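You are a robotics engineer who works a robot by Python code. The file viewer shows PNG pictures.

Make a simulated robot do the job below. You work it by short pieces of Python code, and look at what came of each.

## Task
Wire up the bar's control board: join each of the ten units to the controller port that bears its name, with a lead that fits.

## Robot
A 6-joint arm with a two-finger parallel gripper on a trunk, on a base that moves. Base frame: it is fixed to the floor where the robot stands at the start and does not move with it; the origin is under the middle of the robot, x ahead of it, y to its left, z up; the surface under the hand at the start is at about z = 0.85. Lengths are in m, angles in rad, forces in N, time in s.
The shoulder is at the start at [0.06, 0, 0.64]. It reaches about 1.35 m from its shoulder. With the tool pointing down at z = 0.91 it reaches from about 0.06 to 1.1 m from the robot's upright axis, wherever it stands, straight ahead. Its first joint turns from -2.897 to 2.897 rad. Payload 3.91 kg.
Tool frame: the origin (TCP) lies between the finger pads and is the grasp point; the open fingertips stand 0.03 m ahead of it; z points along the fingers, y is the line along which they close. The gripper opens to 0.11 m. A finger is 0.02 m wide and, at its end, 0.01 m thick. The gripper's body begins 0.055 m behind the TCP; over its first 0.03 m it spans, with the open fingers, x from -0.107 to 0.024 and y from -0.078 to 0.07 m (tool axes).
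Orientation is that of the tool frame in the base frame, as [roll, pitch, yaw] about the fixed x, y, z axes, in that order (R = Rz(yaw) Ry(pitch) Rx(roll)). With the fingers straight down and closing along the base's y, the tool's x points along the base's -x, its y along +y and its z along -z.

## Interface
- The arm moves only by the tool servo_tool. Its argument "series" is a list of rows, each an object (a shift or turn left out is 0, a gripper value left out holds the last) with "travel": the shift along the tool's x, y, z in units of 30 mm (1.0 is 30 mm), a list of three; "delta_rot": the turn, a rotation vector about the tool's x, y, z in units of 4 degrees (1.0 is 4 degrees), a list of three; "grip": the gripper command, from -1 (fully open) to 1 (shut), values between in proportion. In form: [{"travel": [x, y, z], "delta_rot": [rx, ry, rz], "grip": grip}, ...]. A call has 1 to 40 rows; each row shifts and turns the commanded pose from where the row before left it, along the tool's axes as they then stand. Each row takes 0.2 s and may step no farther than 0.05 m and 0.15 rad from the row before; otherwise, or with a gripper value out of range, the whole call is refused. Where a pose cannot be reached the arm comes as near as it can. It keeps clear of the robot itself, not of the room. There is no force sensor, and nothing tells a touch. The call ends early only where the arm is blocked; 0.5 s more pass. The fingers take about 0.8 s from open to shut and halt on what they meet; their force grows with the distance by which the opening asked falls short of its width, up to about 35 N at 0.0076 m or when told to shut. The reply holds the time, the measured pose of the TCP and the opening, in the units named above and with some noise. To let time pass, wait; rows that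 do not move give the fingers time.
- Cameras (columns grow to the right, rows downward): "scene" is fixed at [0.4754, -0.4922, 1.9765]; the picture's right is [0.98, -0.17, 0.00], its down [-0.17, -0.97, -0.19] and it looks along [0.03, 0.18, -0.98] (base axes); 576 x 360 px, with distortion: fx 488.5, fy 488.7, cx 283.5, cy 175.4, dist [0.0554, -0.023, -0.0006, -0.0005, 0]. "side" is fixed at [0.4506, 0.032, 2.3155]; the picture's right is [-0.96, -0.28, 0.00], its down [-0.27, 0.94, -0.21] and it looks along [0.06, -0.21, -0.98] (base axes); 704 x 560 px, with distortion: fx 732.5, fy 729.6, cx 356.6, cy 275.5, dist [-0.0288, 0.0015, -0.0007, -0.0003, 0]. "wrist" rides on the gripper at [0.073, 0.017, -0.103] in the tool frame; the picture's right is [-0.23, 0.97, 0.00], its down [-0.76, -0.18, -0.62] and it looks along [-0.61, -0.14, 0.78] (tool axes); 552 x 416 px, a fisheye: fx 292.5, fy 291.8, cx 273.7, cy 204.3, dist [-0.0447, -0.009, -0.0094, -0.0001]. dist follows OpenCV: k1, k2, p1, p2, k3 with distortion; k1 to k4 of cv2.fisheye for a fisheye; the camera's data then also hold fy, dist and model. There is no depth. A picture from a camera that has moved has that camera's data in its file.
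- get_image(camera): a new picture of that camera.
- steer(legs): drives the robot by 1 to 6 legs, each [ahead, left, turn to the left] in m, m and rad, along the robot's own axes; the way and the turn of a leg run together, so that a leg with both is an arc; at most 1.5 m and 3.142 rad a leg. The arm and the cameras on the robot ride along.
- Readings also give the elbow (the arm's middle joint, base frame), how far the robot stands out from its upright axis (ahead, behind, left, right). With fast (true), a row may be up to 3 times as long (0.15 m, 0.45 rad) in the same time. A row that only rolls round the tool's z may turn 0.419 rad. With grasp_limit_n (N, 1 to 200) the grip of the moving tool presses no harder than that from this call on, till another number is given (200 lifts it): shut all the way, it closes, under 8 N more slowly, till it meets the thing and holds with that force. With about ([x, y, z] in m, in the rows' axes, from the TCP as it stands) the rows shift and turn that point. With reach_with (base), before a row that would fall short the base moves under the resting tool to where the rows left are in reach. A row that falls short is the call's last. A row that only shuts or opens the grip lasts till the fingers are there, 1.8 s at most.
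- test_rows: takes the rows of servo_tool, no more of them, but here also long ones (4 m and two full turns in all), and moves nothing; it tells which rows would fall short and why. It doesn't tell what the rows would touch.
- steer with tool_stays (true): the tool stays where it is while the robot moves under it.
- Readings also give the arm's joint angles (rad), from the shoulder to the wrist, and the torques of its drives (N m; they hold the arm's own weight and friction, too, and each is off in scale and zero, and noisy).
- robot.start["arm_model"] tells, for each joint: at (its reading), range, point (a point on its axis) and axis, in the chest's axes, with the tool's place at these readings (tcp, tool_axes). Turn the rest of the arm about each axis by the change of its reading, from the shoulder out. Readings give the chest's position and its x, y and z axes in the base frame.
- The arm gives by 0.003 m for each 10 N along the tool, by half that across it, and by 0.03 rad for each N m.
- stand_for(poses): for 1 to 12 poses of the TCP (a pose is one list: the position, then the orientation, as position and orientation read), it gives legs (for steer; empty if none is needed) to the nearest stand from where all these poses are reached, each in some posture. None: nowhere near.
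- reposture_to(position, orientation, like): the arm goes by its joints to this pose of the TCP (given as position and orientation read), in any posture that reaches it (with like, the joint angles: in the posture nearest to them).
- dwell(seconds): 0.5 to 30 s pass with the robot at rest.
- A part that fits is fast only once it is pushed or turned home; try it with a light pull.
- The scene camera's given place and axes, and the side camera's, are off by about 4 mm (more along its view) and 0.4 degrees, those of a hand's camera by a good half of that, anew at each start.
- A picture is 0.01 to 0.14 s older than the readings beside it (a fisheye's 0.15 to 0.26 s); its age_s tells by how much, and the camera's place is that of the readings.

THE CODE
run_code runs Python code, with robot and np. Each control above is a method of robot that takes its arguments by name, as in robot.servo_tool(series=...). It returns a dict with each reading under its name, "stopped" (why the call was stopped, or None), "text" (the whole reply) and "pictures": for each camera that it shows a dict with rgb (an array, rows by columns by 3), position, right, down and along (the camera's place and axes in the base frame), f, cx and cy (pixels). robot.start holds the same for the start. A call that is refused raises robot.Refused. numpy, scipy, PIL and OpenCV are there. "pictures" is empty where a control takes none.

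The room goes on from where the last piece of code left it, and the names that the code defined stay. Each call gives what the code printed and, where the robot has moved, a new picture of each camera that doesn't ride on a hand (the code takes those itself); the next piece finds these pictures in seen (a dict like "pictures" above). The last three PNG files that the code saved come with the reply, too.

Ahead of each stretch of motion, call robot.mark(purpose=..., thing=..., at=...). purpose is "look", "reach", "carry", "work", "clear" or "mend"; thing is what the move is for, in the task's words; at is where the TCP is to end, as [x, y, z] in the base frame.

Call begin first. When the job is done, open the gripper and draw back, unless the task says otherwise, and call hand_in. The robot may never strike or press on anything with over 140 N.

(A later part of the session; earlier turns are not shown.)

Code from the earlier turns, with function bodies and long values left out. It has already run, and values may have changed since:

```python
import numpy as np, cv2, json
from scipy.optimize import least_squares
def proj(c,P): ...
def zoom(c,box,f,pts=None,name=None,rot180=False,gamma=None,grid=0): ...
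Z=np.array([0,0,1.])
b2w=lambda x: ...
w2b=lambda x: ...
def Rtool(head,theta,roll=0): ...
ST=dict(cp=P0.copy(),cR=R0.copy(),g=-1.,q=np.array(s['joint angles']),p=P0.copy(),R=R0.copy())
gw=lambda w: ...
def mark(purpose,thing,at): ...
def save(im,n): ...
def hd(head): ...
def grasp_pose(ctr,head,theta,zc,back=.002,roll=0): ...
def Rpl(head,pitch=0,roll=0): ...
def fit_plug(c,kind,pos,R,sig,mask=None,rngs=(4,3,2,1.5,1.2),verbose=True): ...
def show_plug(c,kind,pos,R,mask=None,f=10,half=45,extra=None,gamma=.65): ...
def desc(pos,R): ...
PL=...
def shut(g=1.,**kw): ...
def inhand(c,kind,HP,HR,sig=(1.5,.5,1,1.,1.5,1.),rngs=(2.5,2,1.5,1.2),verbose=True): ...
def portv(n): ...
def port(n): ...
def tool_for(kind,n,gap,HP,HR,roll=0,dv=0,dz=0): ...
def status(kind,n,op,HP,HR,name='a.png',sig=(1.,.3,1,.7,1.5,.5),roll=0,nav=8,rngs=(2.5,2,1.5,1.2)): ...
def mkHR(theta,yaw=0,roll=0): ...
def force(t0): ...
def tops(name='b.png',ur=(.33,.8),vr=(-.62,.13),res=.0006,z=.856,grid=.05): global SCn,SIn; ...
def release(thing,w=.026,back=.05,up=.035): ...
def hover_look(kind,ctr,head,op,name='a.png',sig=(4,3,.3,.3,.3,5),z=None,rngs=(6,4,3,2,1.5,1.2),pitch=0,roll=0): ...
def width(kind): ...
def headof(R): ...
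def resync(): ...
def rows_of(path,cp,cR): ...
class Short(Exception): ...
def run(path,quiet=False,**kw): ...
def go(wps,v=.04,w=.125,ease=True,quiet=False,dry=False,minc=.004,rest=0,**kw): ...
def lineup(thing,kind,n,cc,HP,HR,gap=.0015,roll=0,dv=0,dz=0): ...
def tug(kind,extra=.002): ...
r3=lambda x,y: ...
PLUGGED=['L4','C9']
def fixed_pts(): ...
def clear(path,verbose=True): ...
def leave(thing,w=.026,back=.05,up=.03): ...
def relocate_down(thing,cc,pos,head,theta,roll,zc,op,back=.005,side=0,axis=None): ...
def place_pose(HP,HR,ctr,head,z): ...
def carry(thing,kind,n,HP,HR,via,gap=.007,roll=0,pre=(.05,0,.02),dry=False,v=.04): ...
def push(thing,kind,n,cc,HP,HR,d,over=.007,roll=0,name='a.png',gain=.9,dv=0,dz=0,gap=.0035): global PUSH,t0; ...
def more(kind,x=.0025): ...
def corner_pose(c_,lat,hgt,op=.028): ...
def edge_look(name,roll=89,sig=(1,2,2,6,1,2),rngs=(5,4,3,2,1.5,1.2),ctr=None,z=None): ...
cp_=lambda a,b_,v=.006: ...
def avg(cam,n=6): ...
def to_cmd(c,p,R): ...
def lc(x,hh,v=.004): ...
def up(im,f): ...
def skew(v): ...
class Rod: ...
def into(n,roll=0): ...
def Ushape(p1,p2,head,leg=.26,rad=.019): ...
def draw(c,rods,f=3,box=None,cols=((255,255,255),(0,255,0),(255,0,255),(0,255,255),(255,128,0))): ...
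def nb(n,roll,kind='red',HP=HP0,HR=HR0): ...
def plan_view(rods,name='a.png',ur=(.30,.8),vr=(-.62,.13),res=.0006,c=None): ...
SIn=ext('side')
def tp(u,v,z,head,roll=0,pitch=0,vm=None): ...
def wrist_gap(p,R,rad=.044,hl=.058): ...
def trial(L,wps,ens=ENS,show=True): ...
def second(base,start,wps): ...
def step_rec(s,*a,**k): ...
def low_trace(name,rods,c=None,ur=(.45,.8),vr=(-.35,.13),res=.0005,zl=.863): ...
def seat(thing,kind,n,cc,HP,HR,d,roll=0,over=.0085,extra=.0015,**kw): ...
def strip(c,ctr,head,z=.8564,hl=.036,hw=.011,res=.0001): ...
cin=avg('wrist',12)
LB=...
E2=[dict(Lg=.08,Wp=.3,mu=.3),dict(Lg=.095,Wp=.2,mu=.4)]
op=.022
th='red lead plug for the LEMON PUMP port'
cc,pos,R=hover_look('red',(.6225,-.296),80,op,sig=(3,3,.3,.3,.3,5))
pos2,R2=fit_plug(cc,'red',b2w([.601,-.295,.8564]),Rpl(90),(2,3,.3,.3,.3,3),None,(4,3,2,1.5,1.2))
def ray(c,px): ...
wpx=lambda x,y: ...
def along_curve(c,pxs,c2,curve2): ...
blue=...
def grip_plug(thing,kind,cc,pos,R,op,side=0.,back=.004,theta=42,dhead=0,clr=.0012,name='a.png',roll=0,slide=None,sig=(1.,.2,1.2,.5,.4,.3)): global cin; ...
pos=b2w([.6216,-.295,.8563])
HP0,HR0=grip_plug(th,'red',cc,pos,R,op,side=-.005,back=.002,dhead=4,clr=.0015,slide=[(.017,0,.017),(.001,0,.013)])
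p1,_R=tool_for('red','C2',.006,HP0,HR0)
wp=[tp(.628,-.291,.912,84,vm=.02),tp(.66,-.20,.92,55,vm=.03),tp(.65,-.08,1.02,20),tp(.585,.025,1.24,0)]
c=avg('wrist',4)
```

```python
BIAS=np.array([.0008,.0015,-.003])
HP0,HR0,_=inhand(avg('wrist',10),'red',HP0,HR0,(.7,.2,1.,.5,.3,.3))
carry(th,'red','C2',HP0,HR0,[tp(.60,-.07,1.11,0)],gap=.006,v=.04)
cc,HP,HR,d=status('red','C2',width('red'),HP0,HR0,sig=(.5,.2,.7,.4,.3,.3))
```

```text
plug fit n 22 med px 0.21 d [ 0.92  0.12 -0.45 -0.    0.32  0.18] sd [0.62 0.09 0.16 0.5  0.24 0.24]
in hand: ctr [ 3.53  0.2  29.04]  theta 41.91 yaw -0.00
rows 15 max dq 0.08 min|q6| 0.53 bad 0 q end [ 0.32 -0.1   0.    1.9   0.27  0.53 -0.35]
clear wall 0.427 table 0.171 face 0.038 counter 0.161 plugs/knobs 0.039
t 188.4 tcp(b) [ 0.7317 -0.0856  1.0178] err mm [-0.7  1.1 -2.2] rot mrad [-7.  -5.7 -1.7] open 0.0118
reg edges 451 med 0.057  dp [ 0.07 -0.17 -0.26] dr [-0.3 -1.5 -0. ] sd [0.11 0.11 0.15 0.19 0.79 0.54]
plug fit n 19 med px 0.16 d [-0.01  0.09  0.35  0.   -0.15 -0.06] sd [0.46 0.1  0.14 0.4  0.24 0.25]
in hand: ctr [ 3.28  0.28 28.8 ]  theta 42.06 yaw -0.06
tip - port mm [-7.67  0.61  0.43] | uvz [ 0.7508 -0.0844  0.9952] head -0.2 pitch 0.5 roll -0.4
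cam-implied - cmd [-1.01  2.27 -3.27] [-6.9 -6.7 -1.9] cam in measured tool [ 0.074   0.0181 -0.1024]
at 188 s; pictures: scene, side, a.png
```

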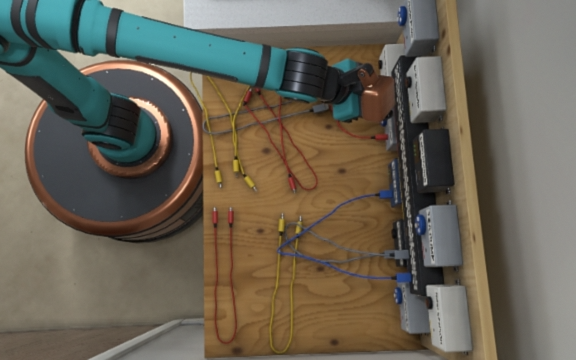

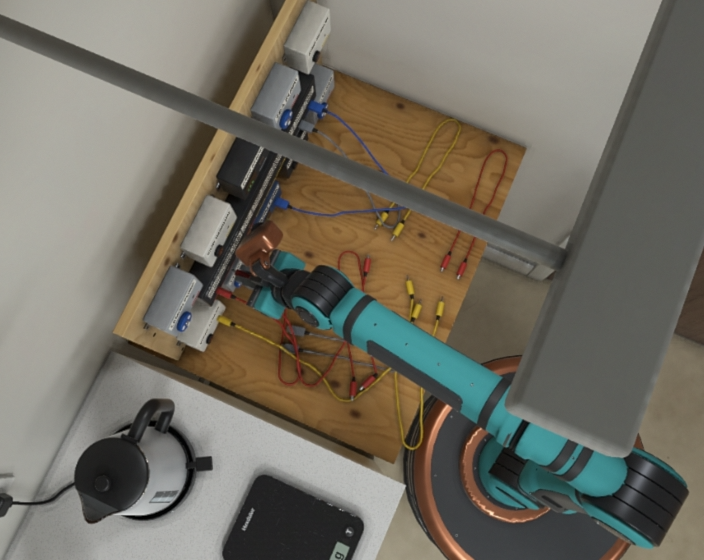

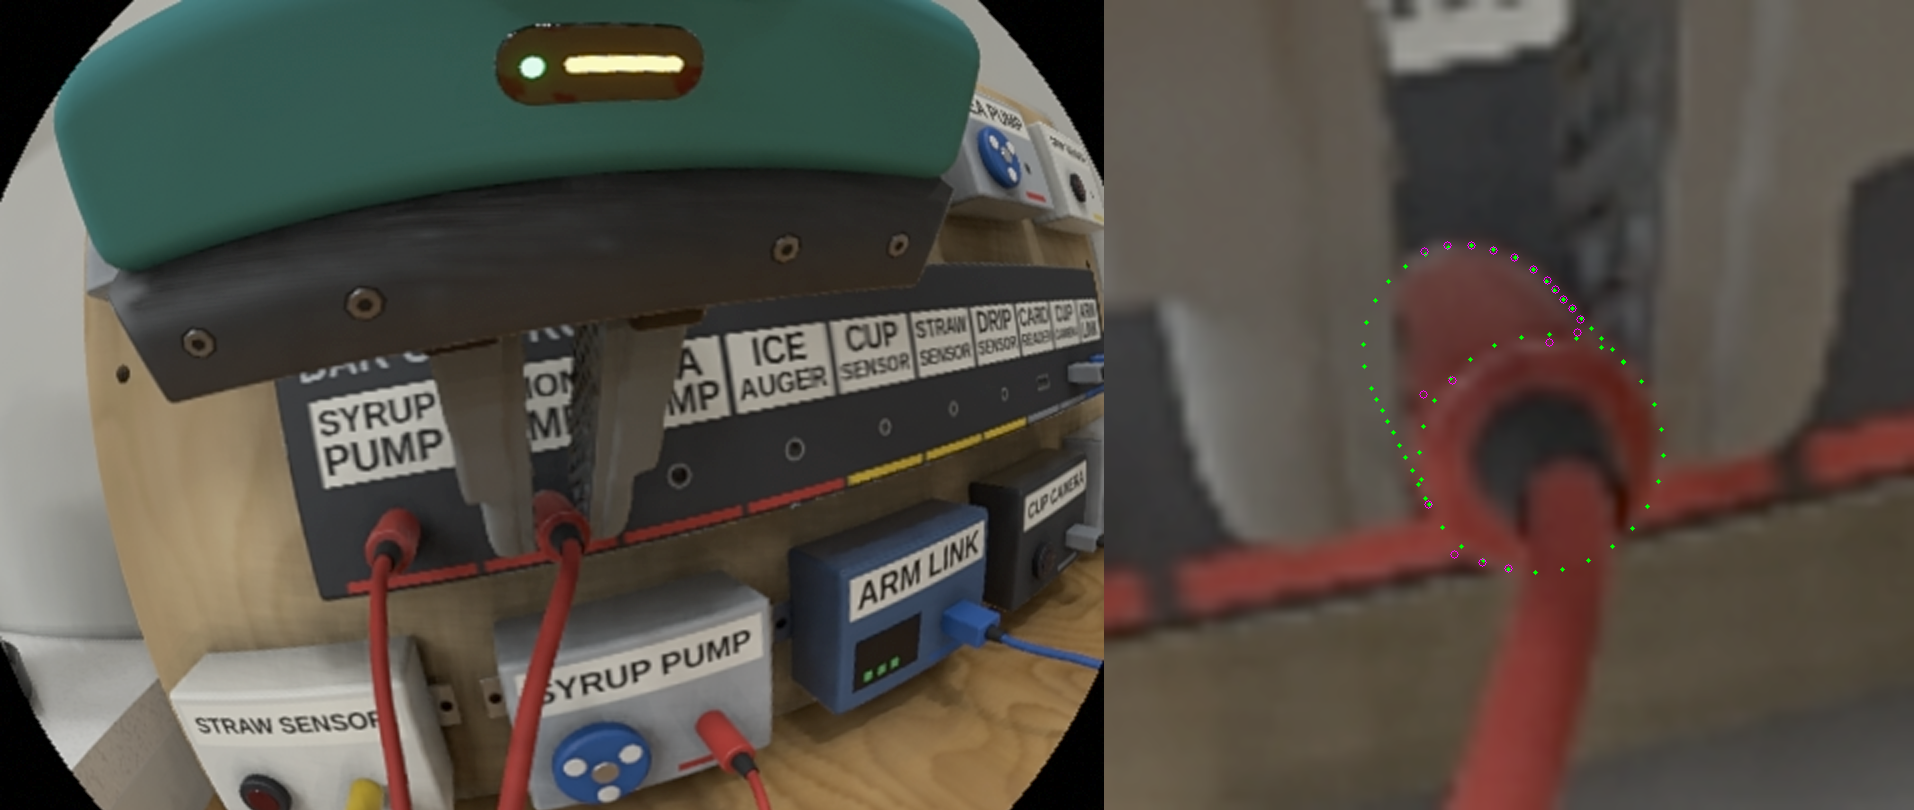

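```python
ok=seat(th,'red','C2',cc,HP,HR,d,over=.009); print(ok); tops('b.png',ur=(.3,.8),vr=(-.40,.13),res=.0006)
```

```text
reg edges 429 med 0.059  dp [-0.66  0.55 -2.63] dr [-1.8 -5.3 -2.4] sd [0.09 0.09 0.11 0.19 0.68 0.5 ]
plug fit n 22 med px 0.12 d [-0.05  0.   -0.19  0.   -0.33 -0.17] sd [0.37 0.08 0.11 0.4  0.27 0.23]
in hand: ctr [ 3.45  0.29 28.88]  theta 42.39 yaw -0.23
tip - port mm [10.1  -0.07 -0.18] | uvz [ 0.7686 -0.0851  0.9952] head -0.1 pitch -0.9 roll 0.2
cam-implied - cmd [-8.87  2.02 -2.48] [-3.  15.   0.1] cam in measured tool [ 0.0742  0.0177 -0.103 ]
body front to face mm -0.6  lag mm 7.9 force [21.8 -4.2  5.1]
light pull: hand came back -0.2 mm force [-2.2 -0.2  1.9]
True
at 192 s; pictures: scene, side, a.png, b.png
```

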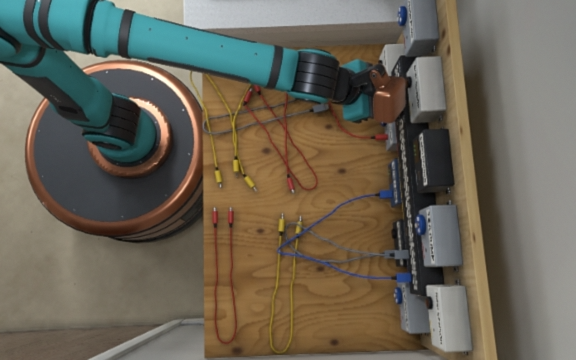

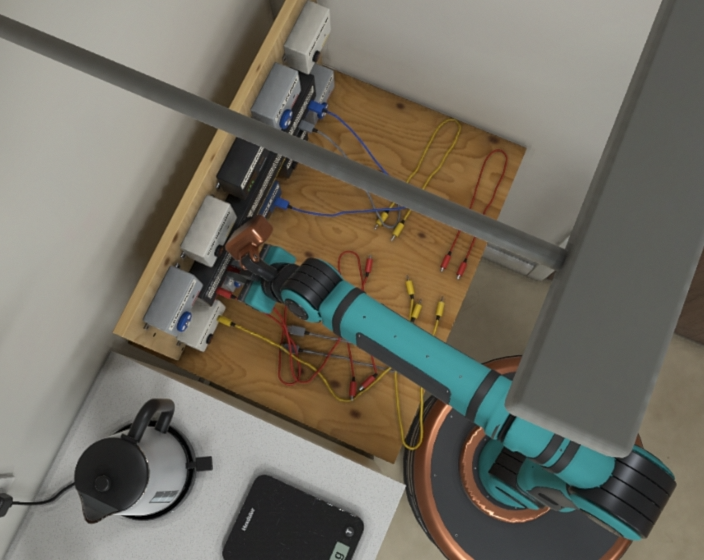

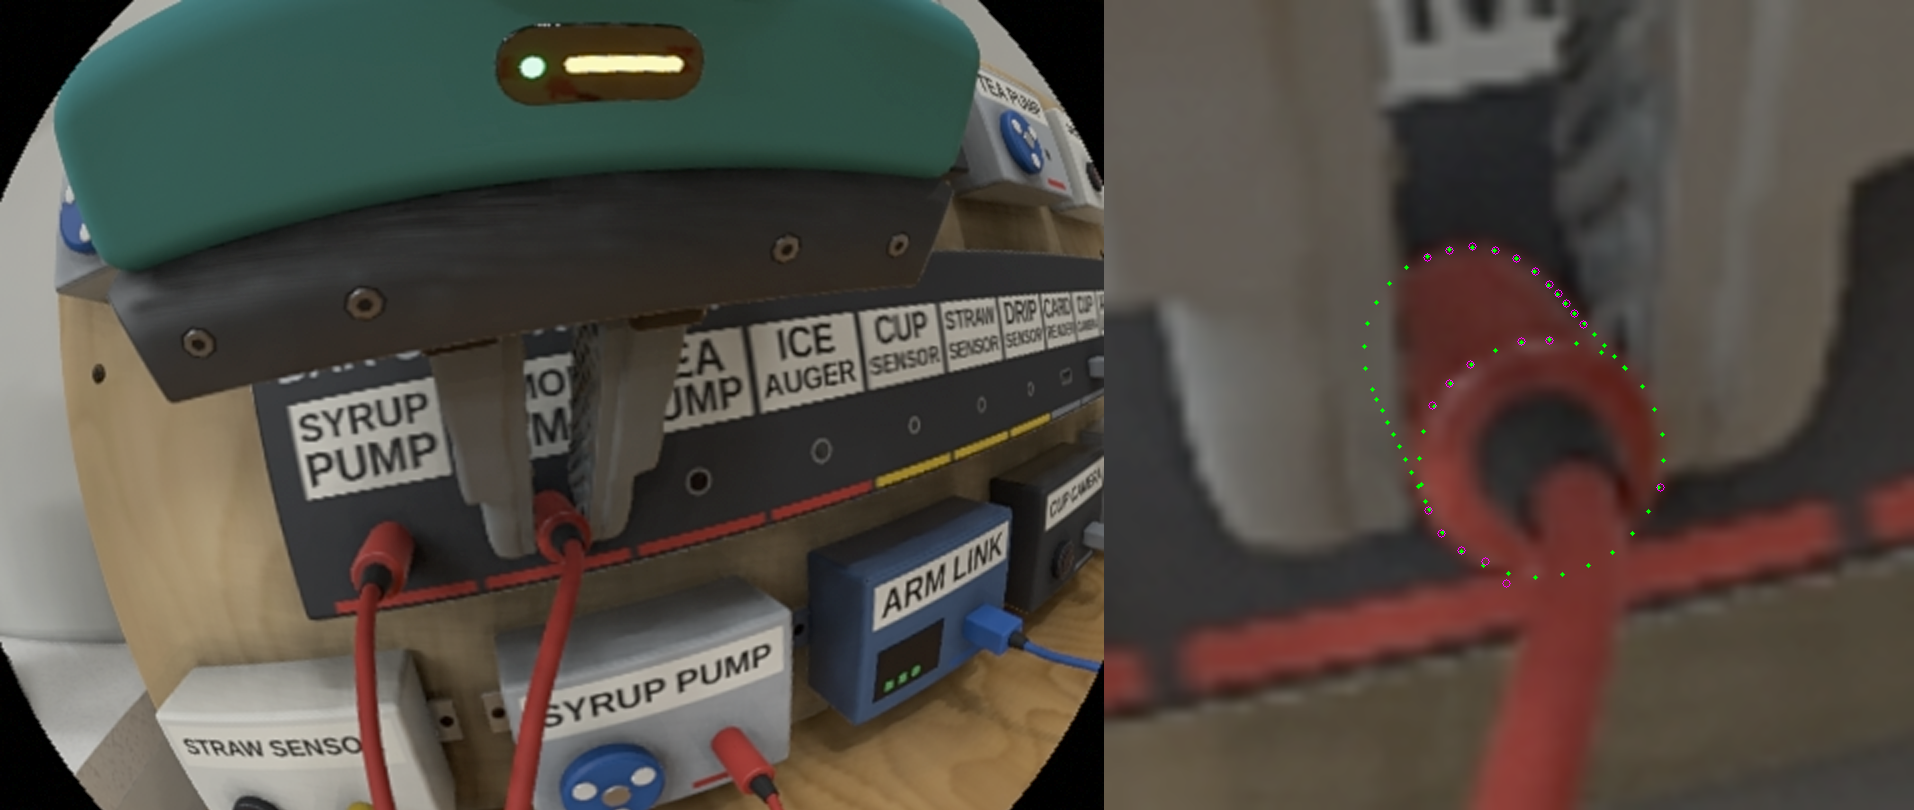

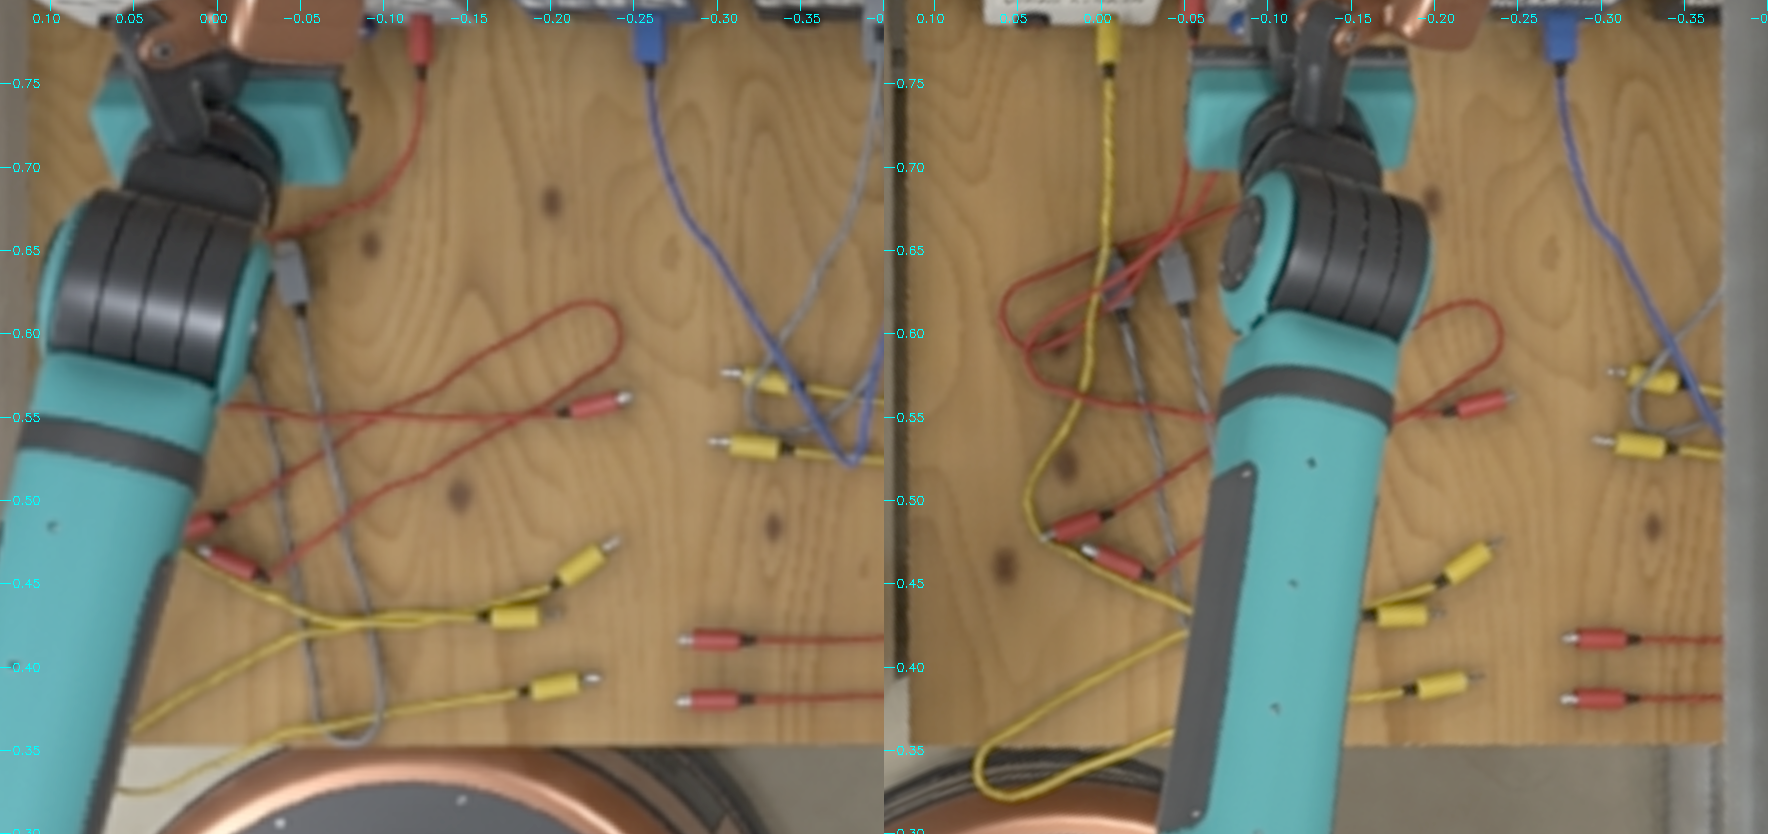

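```python
PLUGGED.append('C2')
base=trial(LB,[(.63,-.28,.875,78),(.66,-.20,.90,50),(.65,-.08,1.02,20),(.585,.025,1.24,0),(.60,-.07,1.11,0)]+into('C2'),E2)
st=(.557,-.227,.857,-80)
oa=second(base,st,[(.56,-.22,.90,-75),(.60,-.10,1.08,-25)]+into('U1'))
for r in oa: print(r.X[::2].round(3).tolist())
plan_view(oa,ur=(.45,.8),vr=(-.35,.13),res=.0005,c=SIn)
```

```text
0.562 -0.253 z0.856 h-76 ; 0.511 -0.243 z0.856 h-101  tips [[0.58, 0.02, 0.85], [0.59, 0.02, 0.86]]
tip [0.651 0.057 0.889] legs at u=.63: [[0.647, 0.053, 0.907], [0.651, 0.057, 0.889]]
tip [0.616 0.068 0.909] legs at u=.63: [[0.633, 0.048, 0.955], [0.63, 0.022, 0.893]]
[[0.768, -0.001, 1.119], [0.728, 0.001, 1.108], [0.709, 0.008, 1.076], [0.698, 0.013, 1.04], [0.687, 0.018, 1.005], [0.676, 0.025, 0.969], [0.661, 0.036, 0.936], [0.647, 0.053, 0.907], [0.66, 0.05, 0.875], [0.671, 0.015, 0.87], [0.673, -0.021, 0.88], [0.675, -0.052, 0.901], [0.683, -0.075, 0.93], [0.699, -0.085, 0.962], [0.726, -0.086, 0.988], [0.778, -0.085, 0.995]]
[[0.768, -0.001, 1.119], [0.727, 0.001, 1.11], [0.703, 0.007, 1.082], [0.686, 0.014, 1.049], [0.668, 0.022, 1.016], [0.651, 0.033, 0.984], [0.633, 0.048, 0.955], [0.617, 0.067, 0.927], [0.62, 0.058, 0.894], [0.63, 0.022, 0.893], [0.639, -0.013, 0.905], [0.651, -0.043, 0.924], [0.668, -0.068, 0.947], [0.693, -0.082, 0.972], [0.725, -0.085, 0.99], [0.778, -0.085, 0.995]]
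at 192 s; pictures: a.png
```

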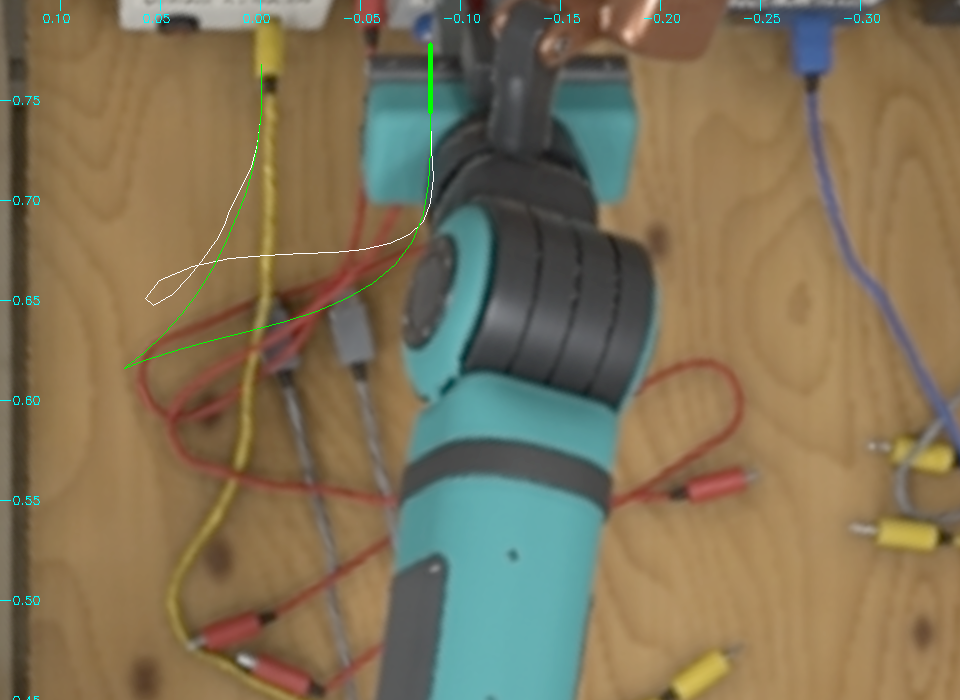

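```python
op=.021; th='red lead plug for the LEMON PUMP unit'
p,R=grasp_pose((.5585,-.234),-78,42,.851+.038,back=.002)
leave('red lead plug in the LEMON PUMP port',op)
wp=[(b2w([.60,-.17,1.01]),Rtool(-42,42),None),(p,R,None,.03)]
mark('reach',th,p-Z*.036); go(wp,rest=2)
cc,pos,R=hover_look('red',(.557,-.227),-78,op,sig=(5,6,.3,.3,.3,6))
```

```text
opening 0.0207 t 192.4 None
rows 15 max dq 0.24 min|q6| 0.56 bad 0 q end [ 0.3  -0.16  0.    2.15 -0.94  1.03  1.66]
clear wall 0.365 table 0.067 face 0.071 counter 0.129 plugs/knobs 0.078
t 196.7 tcp(b) [ 0.5558 -0.217   0.9152] err mm [ 1.  -0.2 -1.3] rot mrad [-1.5 -8.9  2. ] open 0.0207
reg wood 14411 ncc 0.66  dp [ 0.77 -2.04  0.75] dr [-4.  -2.9  4.3] sd [0.3  0.17 0.15 0.57 0.5  1.02]
cam-implied - cmd [1.27 0.22 0.06] [-5.3 -8.8  2.1] cam in measured tool [ 0.0725  0.0173 -0.1039]
plug fit n 44 med px 0.16 d [ 1.37  0.48 -0.27 -0.01  0.41  2.  ] sd [0.47 0.07 0.23 0.3  0.24 0.22]
uvz [ 0.5578 -0.2282  0.8559] head -76.0 pitch -0.4 roll -0.0
at 197 s; pictures: scene, side, a.png
```

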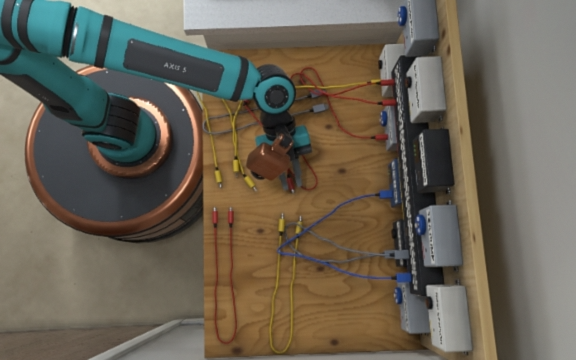

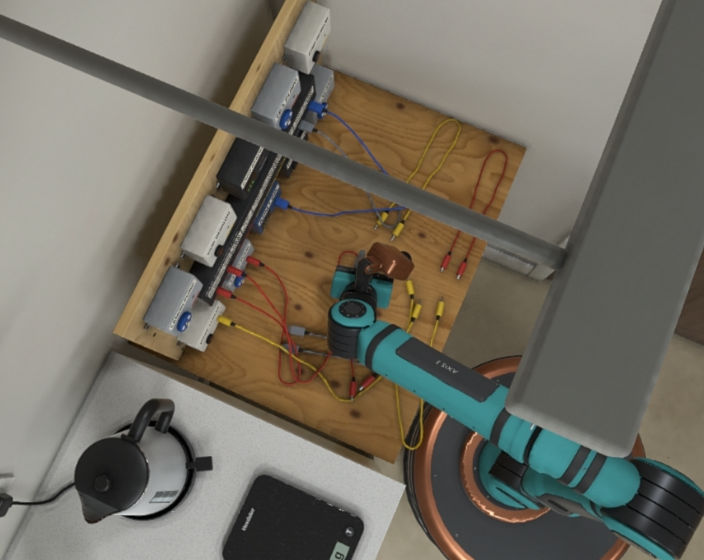

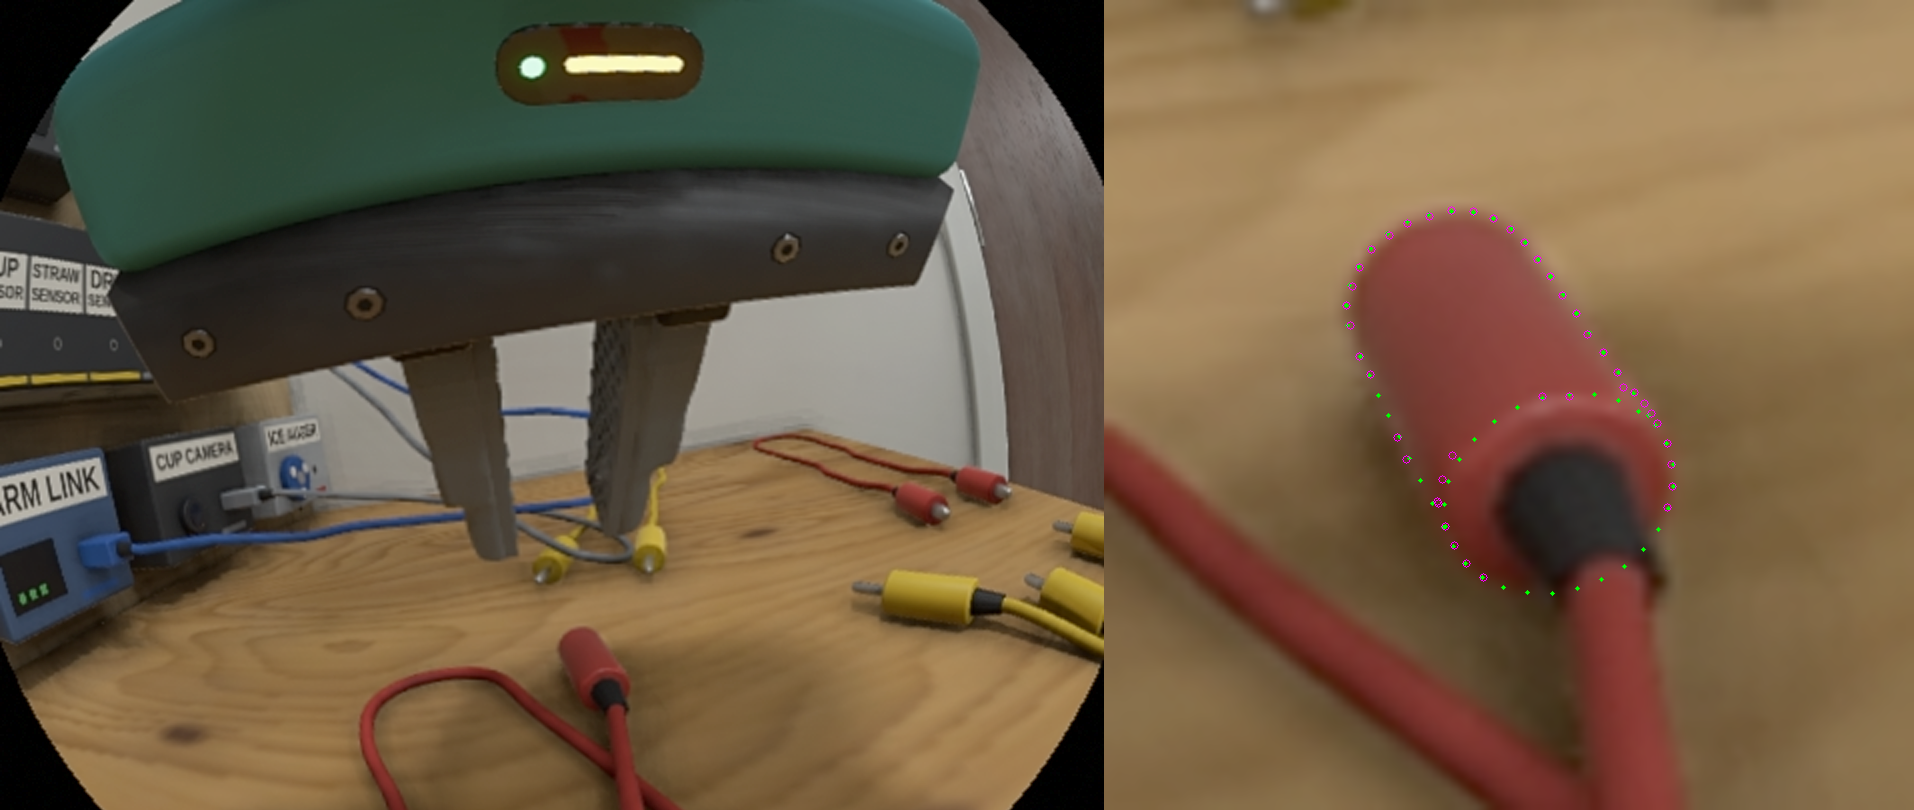

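```python
def onplane(c,px,z=.8517):
    o,dv=ray(c,wpx(*px)); return o+dv*(z-o[2])/dv[2]
def rel(P,pos,R): return ((b2w(P)-pos)@R*1e3).round(1)
print([rel(onplane(cc,q),pos,R)[:2].tolist() for q in[(470,673),(495,677),(520,698),(545,722),(580,750),(610,768)]])
HP0,HR0=grip_plug(th,'red',cc,pos,R,op,side=-.0025,back=.003,dhead=-1,clr=.0018,slide=[(.009,0,.014),(.007,0,.002)])
```

```text
[[20.8, 32.5], [15.0, 25.4], [-0.4, 20.2], [-15.1, 16.0], [-30.5, 10.8], [-40.1, 6.6]]
opening 0.0118 t 198.8 None
plug fit n 8 med px 0.29 d [ 0.6   0.16  0.12  0.    0.06 -0.03] sd [0.87 0.15 0.23 0.5  0.36 0.3 ]
in hand: ctr [ 4.78  0.16 30.09]  theta 42.04 yaw -0.03
expected [ 5.3  0.  29.7]
at 199 s; pictures: scene, side, a.png
```

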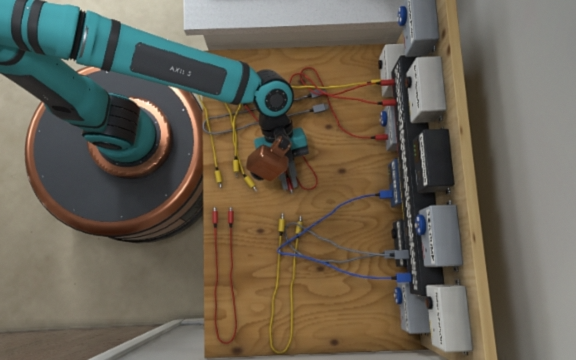

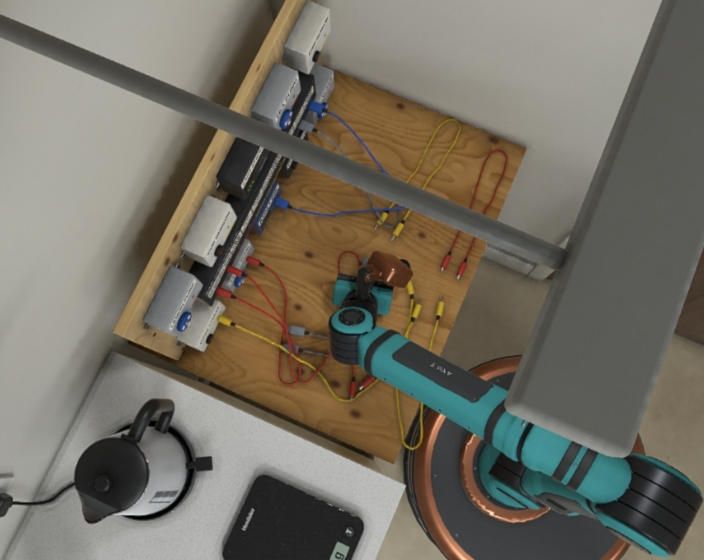

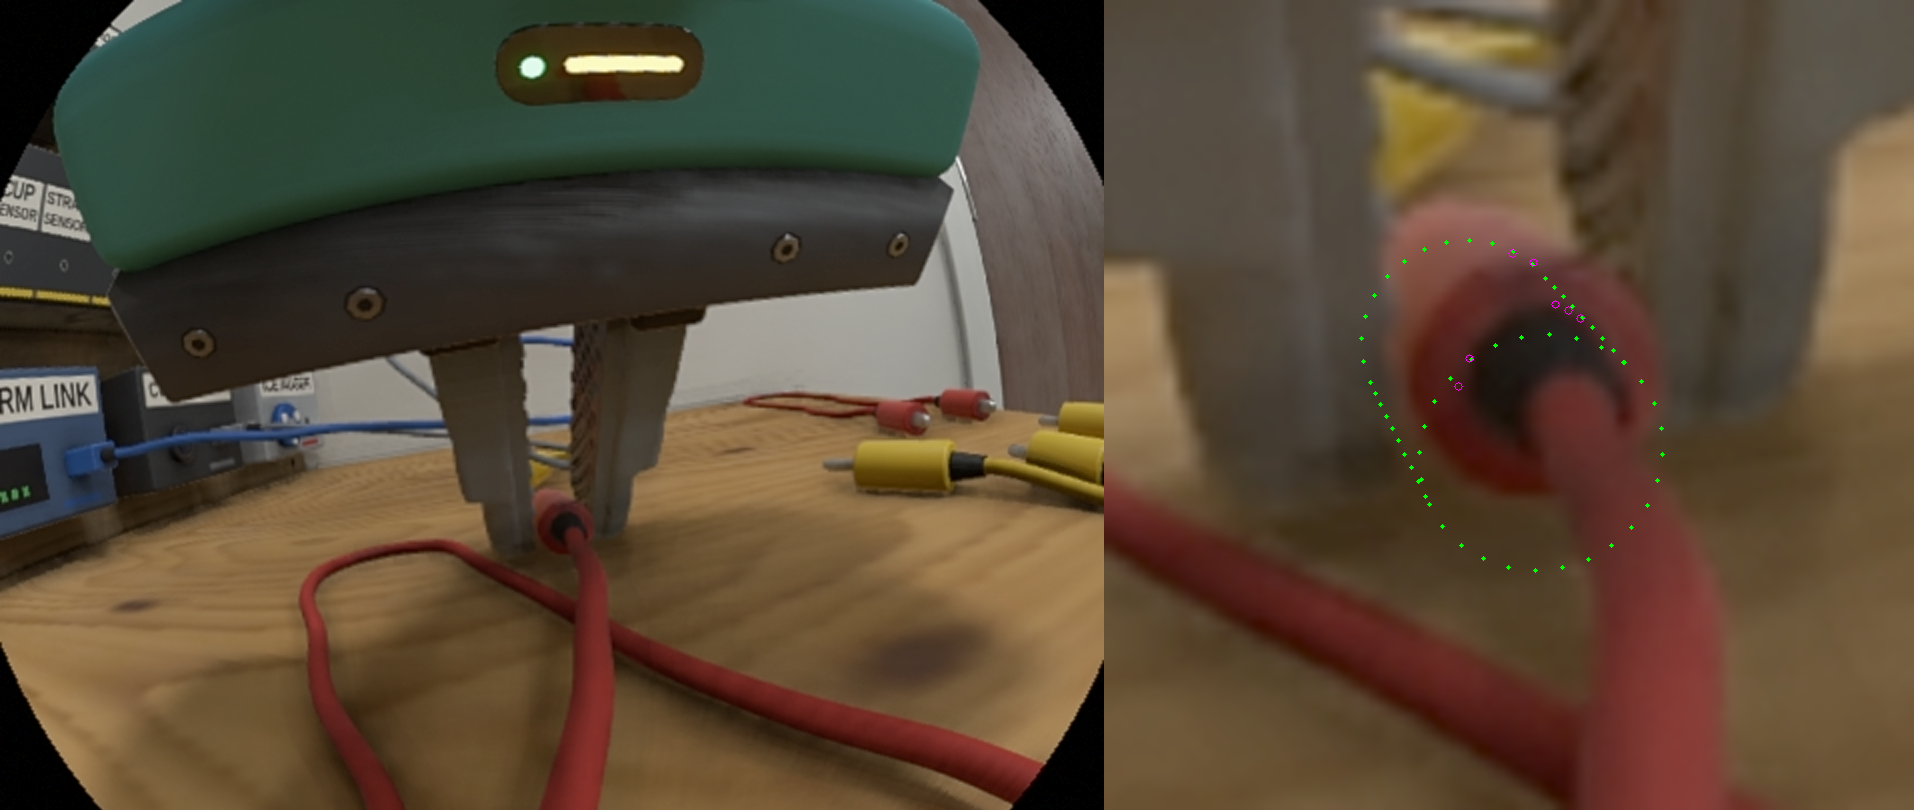

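```python
cin=avg('wrist',16); ims=[]; fits=[]
for dz,dth in((.0028,-4),(.003,-6),(.0025,-3)):
    HPg=np.array([.0053,0,.0297])+mkHR(42)[:,2]*dz
    a,b_,im=inhand(cin,'red',HPg,mkHR(42+dth),(1.2,.2,1.5,.5,3,.5),rngs=(3,2,1.5,1.2)); ims.append(im[120:680,150:650]); fits.append((a,b_))
save(np.hstack(ims),'a.png')
```

```text
plug fit n 22 med px 0.24 d [ 0.43  0.03  0.77 -0.   -0.52  0.26] sd [0.93 0.12 0.14 0.5  0.3  0.39]
in hand: ctr [ 2.35  0.03 27.69]  theta 38.52 yaw 0.26
plug fit n 22 med px 0.23 d [ 0.42  0.03  0.58 -0.01 -2.49  0.26] sd [0.94 0.12 0.11 0.5  0.3  0.39]
in hand: ctr [ 2.36  0.03 27.69]  theta 38.49 yaw 0.26
plug fit n 22 med px 0.24 d [0.49 0.03 1.05 0.   0.46 0.26] sd [0.93 0.12 0.16 0.5  0.3  0.39]
in hand: ctr [ 2.32  0.03 27.74]  theta 38.54 yaw 0.26
at 199 s; pictures: a.png
```

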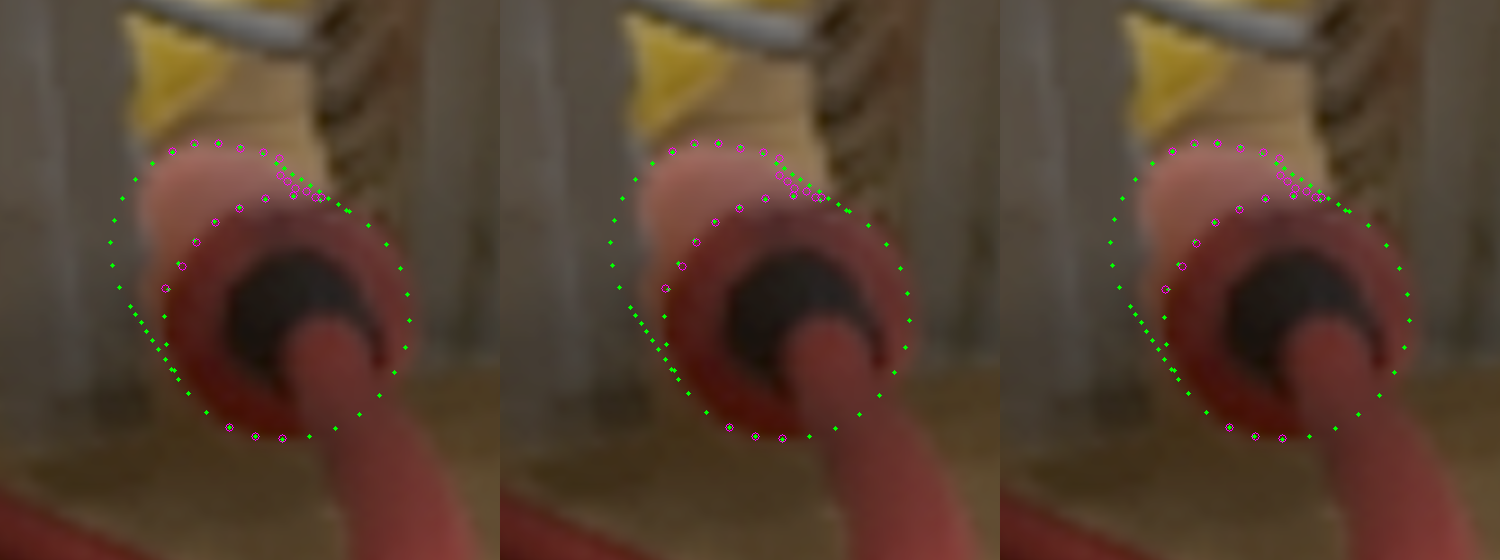

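```python
HP0,HR0=fits[0]
via=[tp(.56,-.222,.905,-74,pitch=-3),tp(.60,-.10,1.09,-25)]
carry(th,'red','U1',HP0,HR0,via,gap=.007,v=.04)
cc,HP,HR,d=status('red','U1',width('red'),HP0,HR0,sig=(.7,.2,.7,.4,.8,.3))
def ports_view(cc,ns,name='b.png',half=22,f=10):
    ims=[]
    for n in ns:
        m_=proj(cc,b2w(port(n)))[0]; x0,y0=int(m_[0]-half),int(m_[1]-half); im=zoom(cc,(x0,y0,x0+2*half,y0+2*half),f,gamma=.7)
        for q in proj(cc,b2w(port(n)+.0036*np.array([[0,np.cos(a),np.sin(a)] for a in np.arange(0,6.28,.52)]))): cv2.circle(im,(int((q[0]-x0+.5)*f),int((q[1]-y0+.5)*f)),2,(0,255,0),-1)
        ims.append(im[::-1,::-1])
    save(np.hstack(ims),name)
ports_view(cc,['U1','U2','U3'])
```

```text
rows 19 max dq 0.18 min|q6| 0.65 bad 0 q end [ 0.16 -0.14  0.    1.73  0.02  0.65 -0.02]
clear wall 0.369 table 0.033 face 0.047 counter 0.112 plugs/knobs 0.090
t 202.7 tcp(b) [0.7329 0.     1.1394] err mm [ 2.4  2.3 -1.3] rot mrad [-4.7 -2.5 -2.2] open 0.0117
reg edges 241 med 0.056  dp [ 0.38 -0.43 -1.39] dr [ 1.3 -3.4  0.5] sd [0.22 0.14 0.26 0.26 1.44 0.77]
plug fit n 22 med px 0.13 d [-0.02  0.13 -0.09 -0.    0.63 -0.12] sd [0.62 0.11 0.11 0.4  0.29 0.26]
in hand: ctr [ 2.43  0.16 27.73]  theta 37.90 yaw 0.13
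tip - port mm [-6.82  1.03 -0.44] | uvz [0.7517 0.0003 1.1182] head -0.1 pitch -0.1 roll -0.2
cam-implied - cmd [ 0.82  2.48 -3.49] [-3.8 -8.9  0.9] cam in measured tool [ 0.0763  0.0167 -0.1024]
at 204 s; pictures: scene, side, a.png, b.png
```

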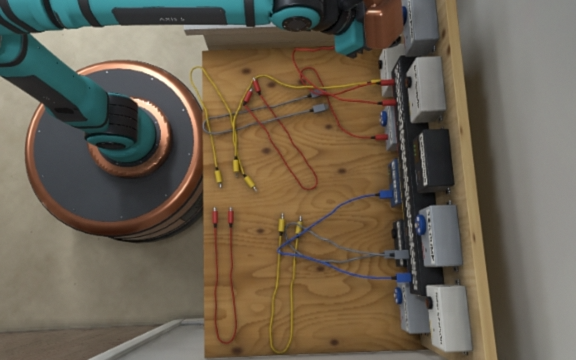

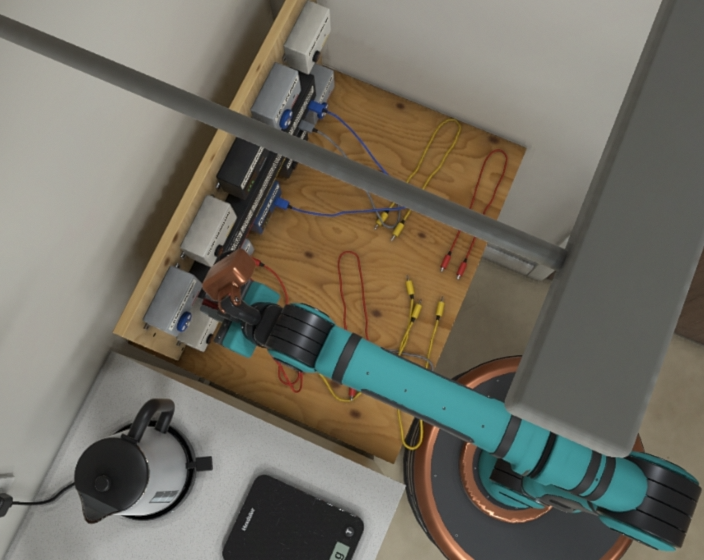

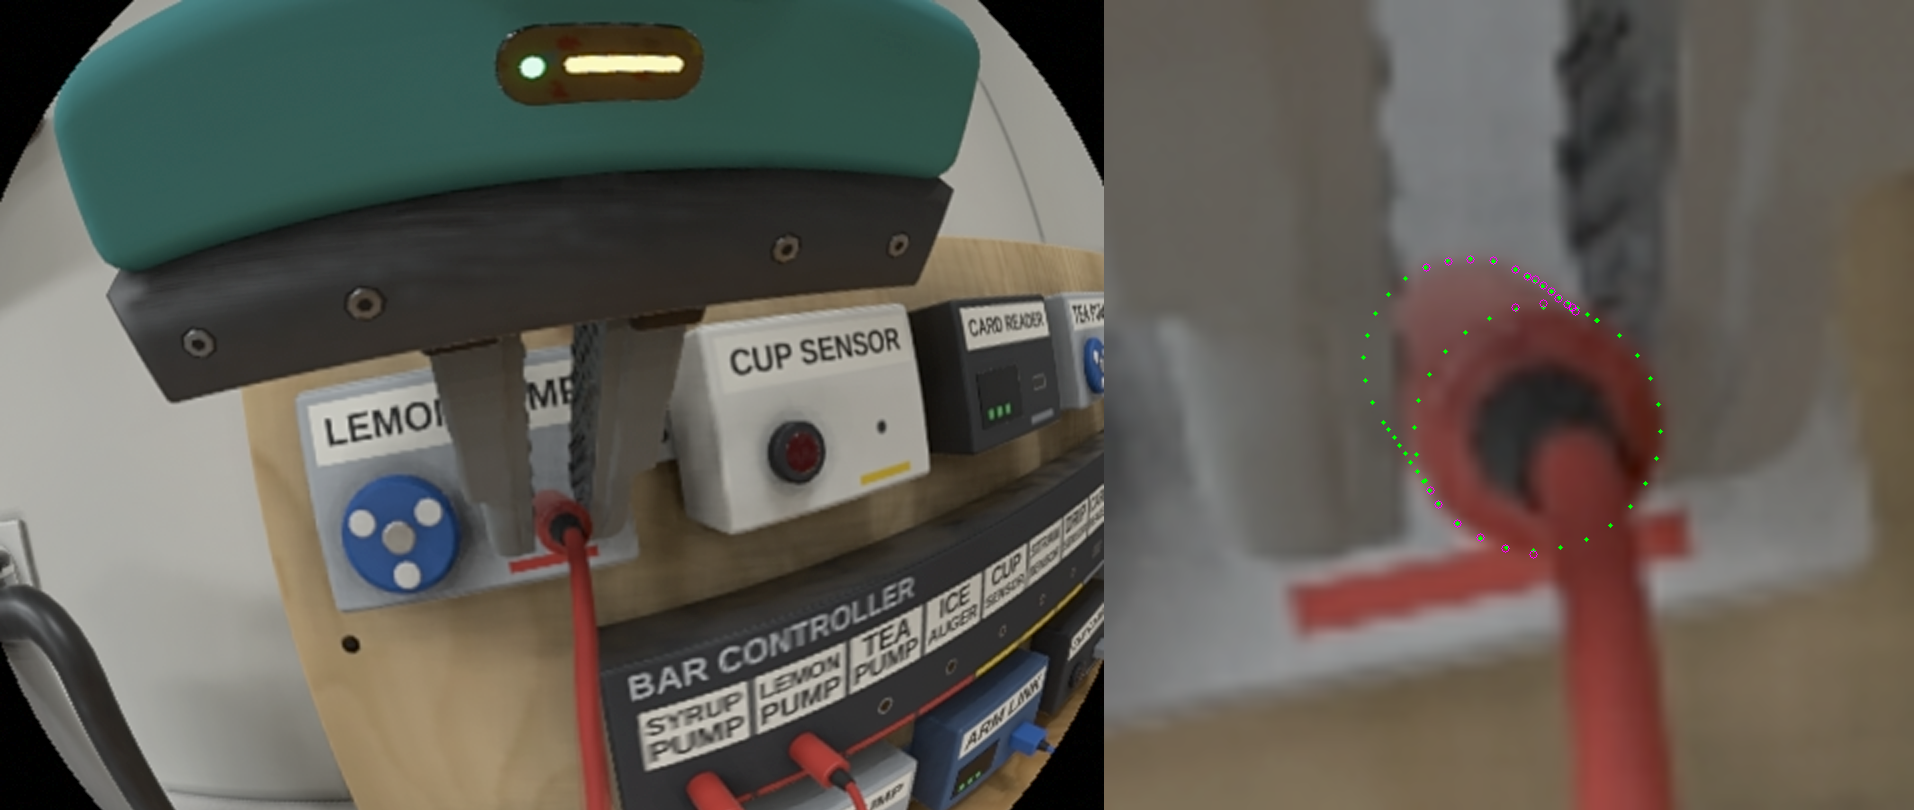

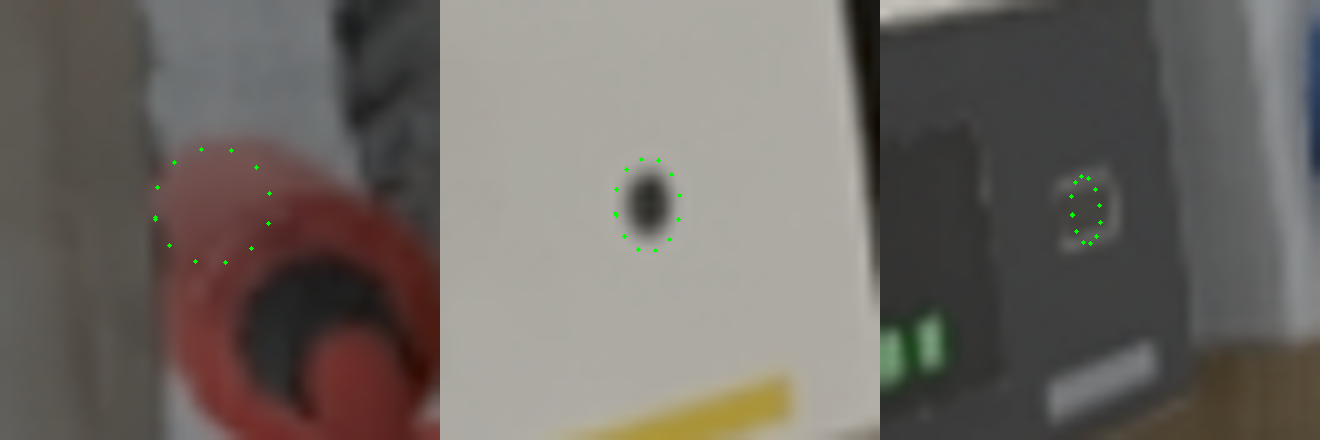

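```python
HR=mkHR(38.2,.15)
ok=seat(th,'red','U1',cc,HP,HR,d,over=.009); print(ok)
```

```text
reg edges 211 med 0.060  dp [ 1.02  0.11 -1.64] dr [-0.3 -4.7 -1.3] sd [0.19 0.12 0.21 0.26 1.29 0.71]
plug fit n 20 med px 0.23 d [-0.24 -0.05  0.07 -0.    0.04 -0.26] sd [0.38 0.11 0.1  0.4  0.32 0.27]
in hand: ctr [ 2.52  0.11 27.51]  theta 38.16 yaw -0.11
tip - port mm [12.67  0.05 -0.37] | uvz [ 0.7712 -0.0006  1.1184] head -0.3 pitch -0.5 roll -0.2
cam-implied - cmd [-4.61  2.65 -3.48] [-7.2 -0.2  0.7] cam in measured tool [ 0.0741  0.0163 -0.101 ]
body front to face mm -3.2  lag mm 5.4 force [11.9 -0.4  3.1]
not yet proven home
False
at 206 s; pictures: scene, side, a.png
```

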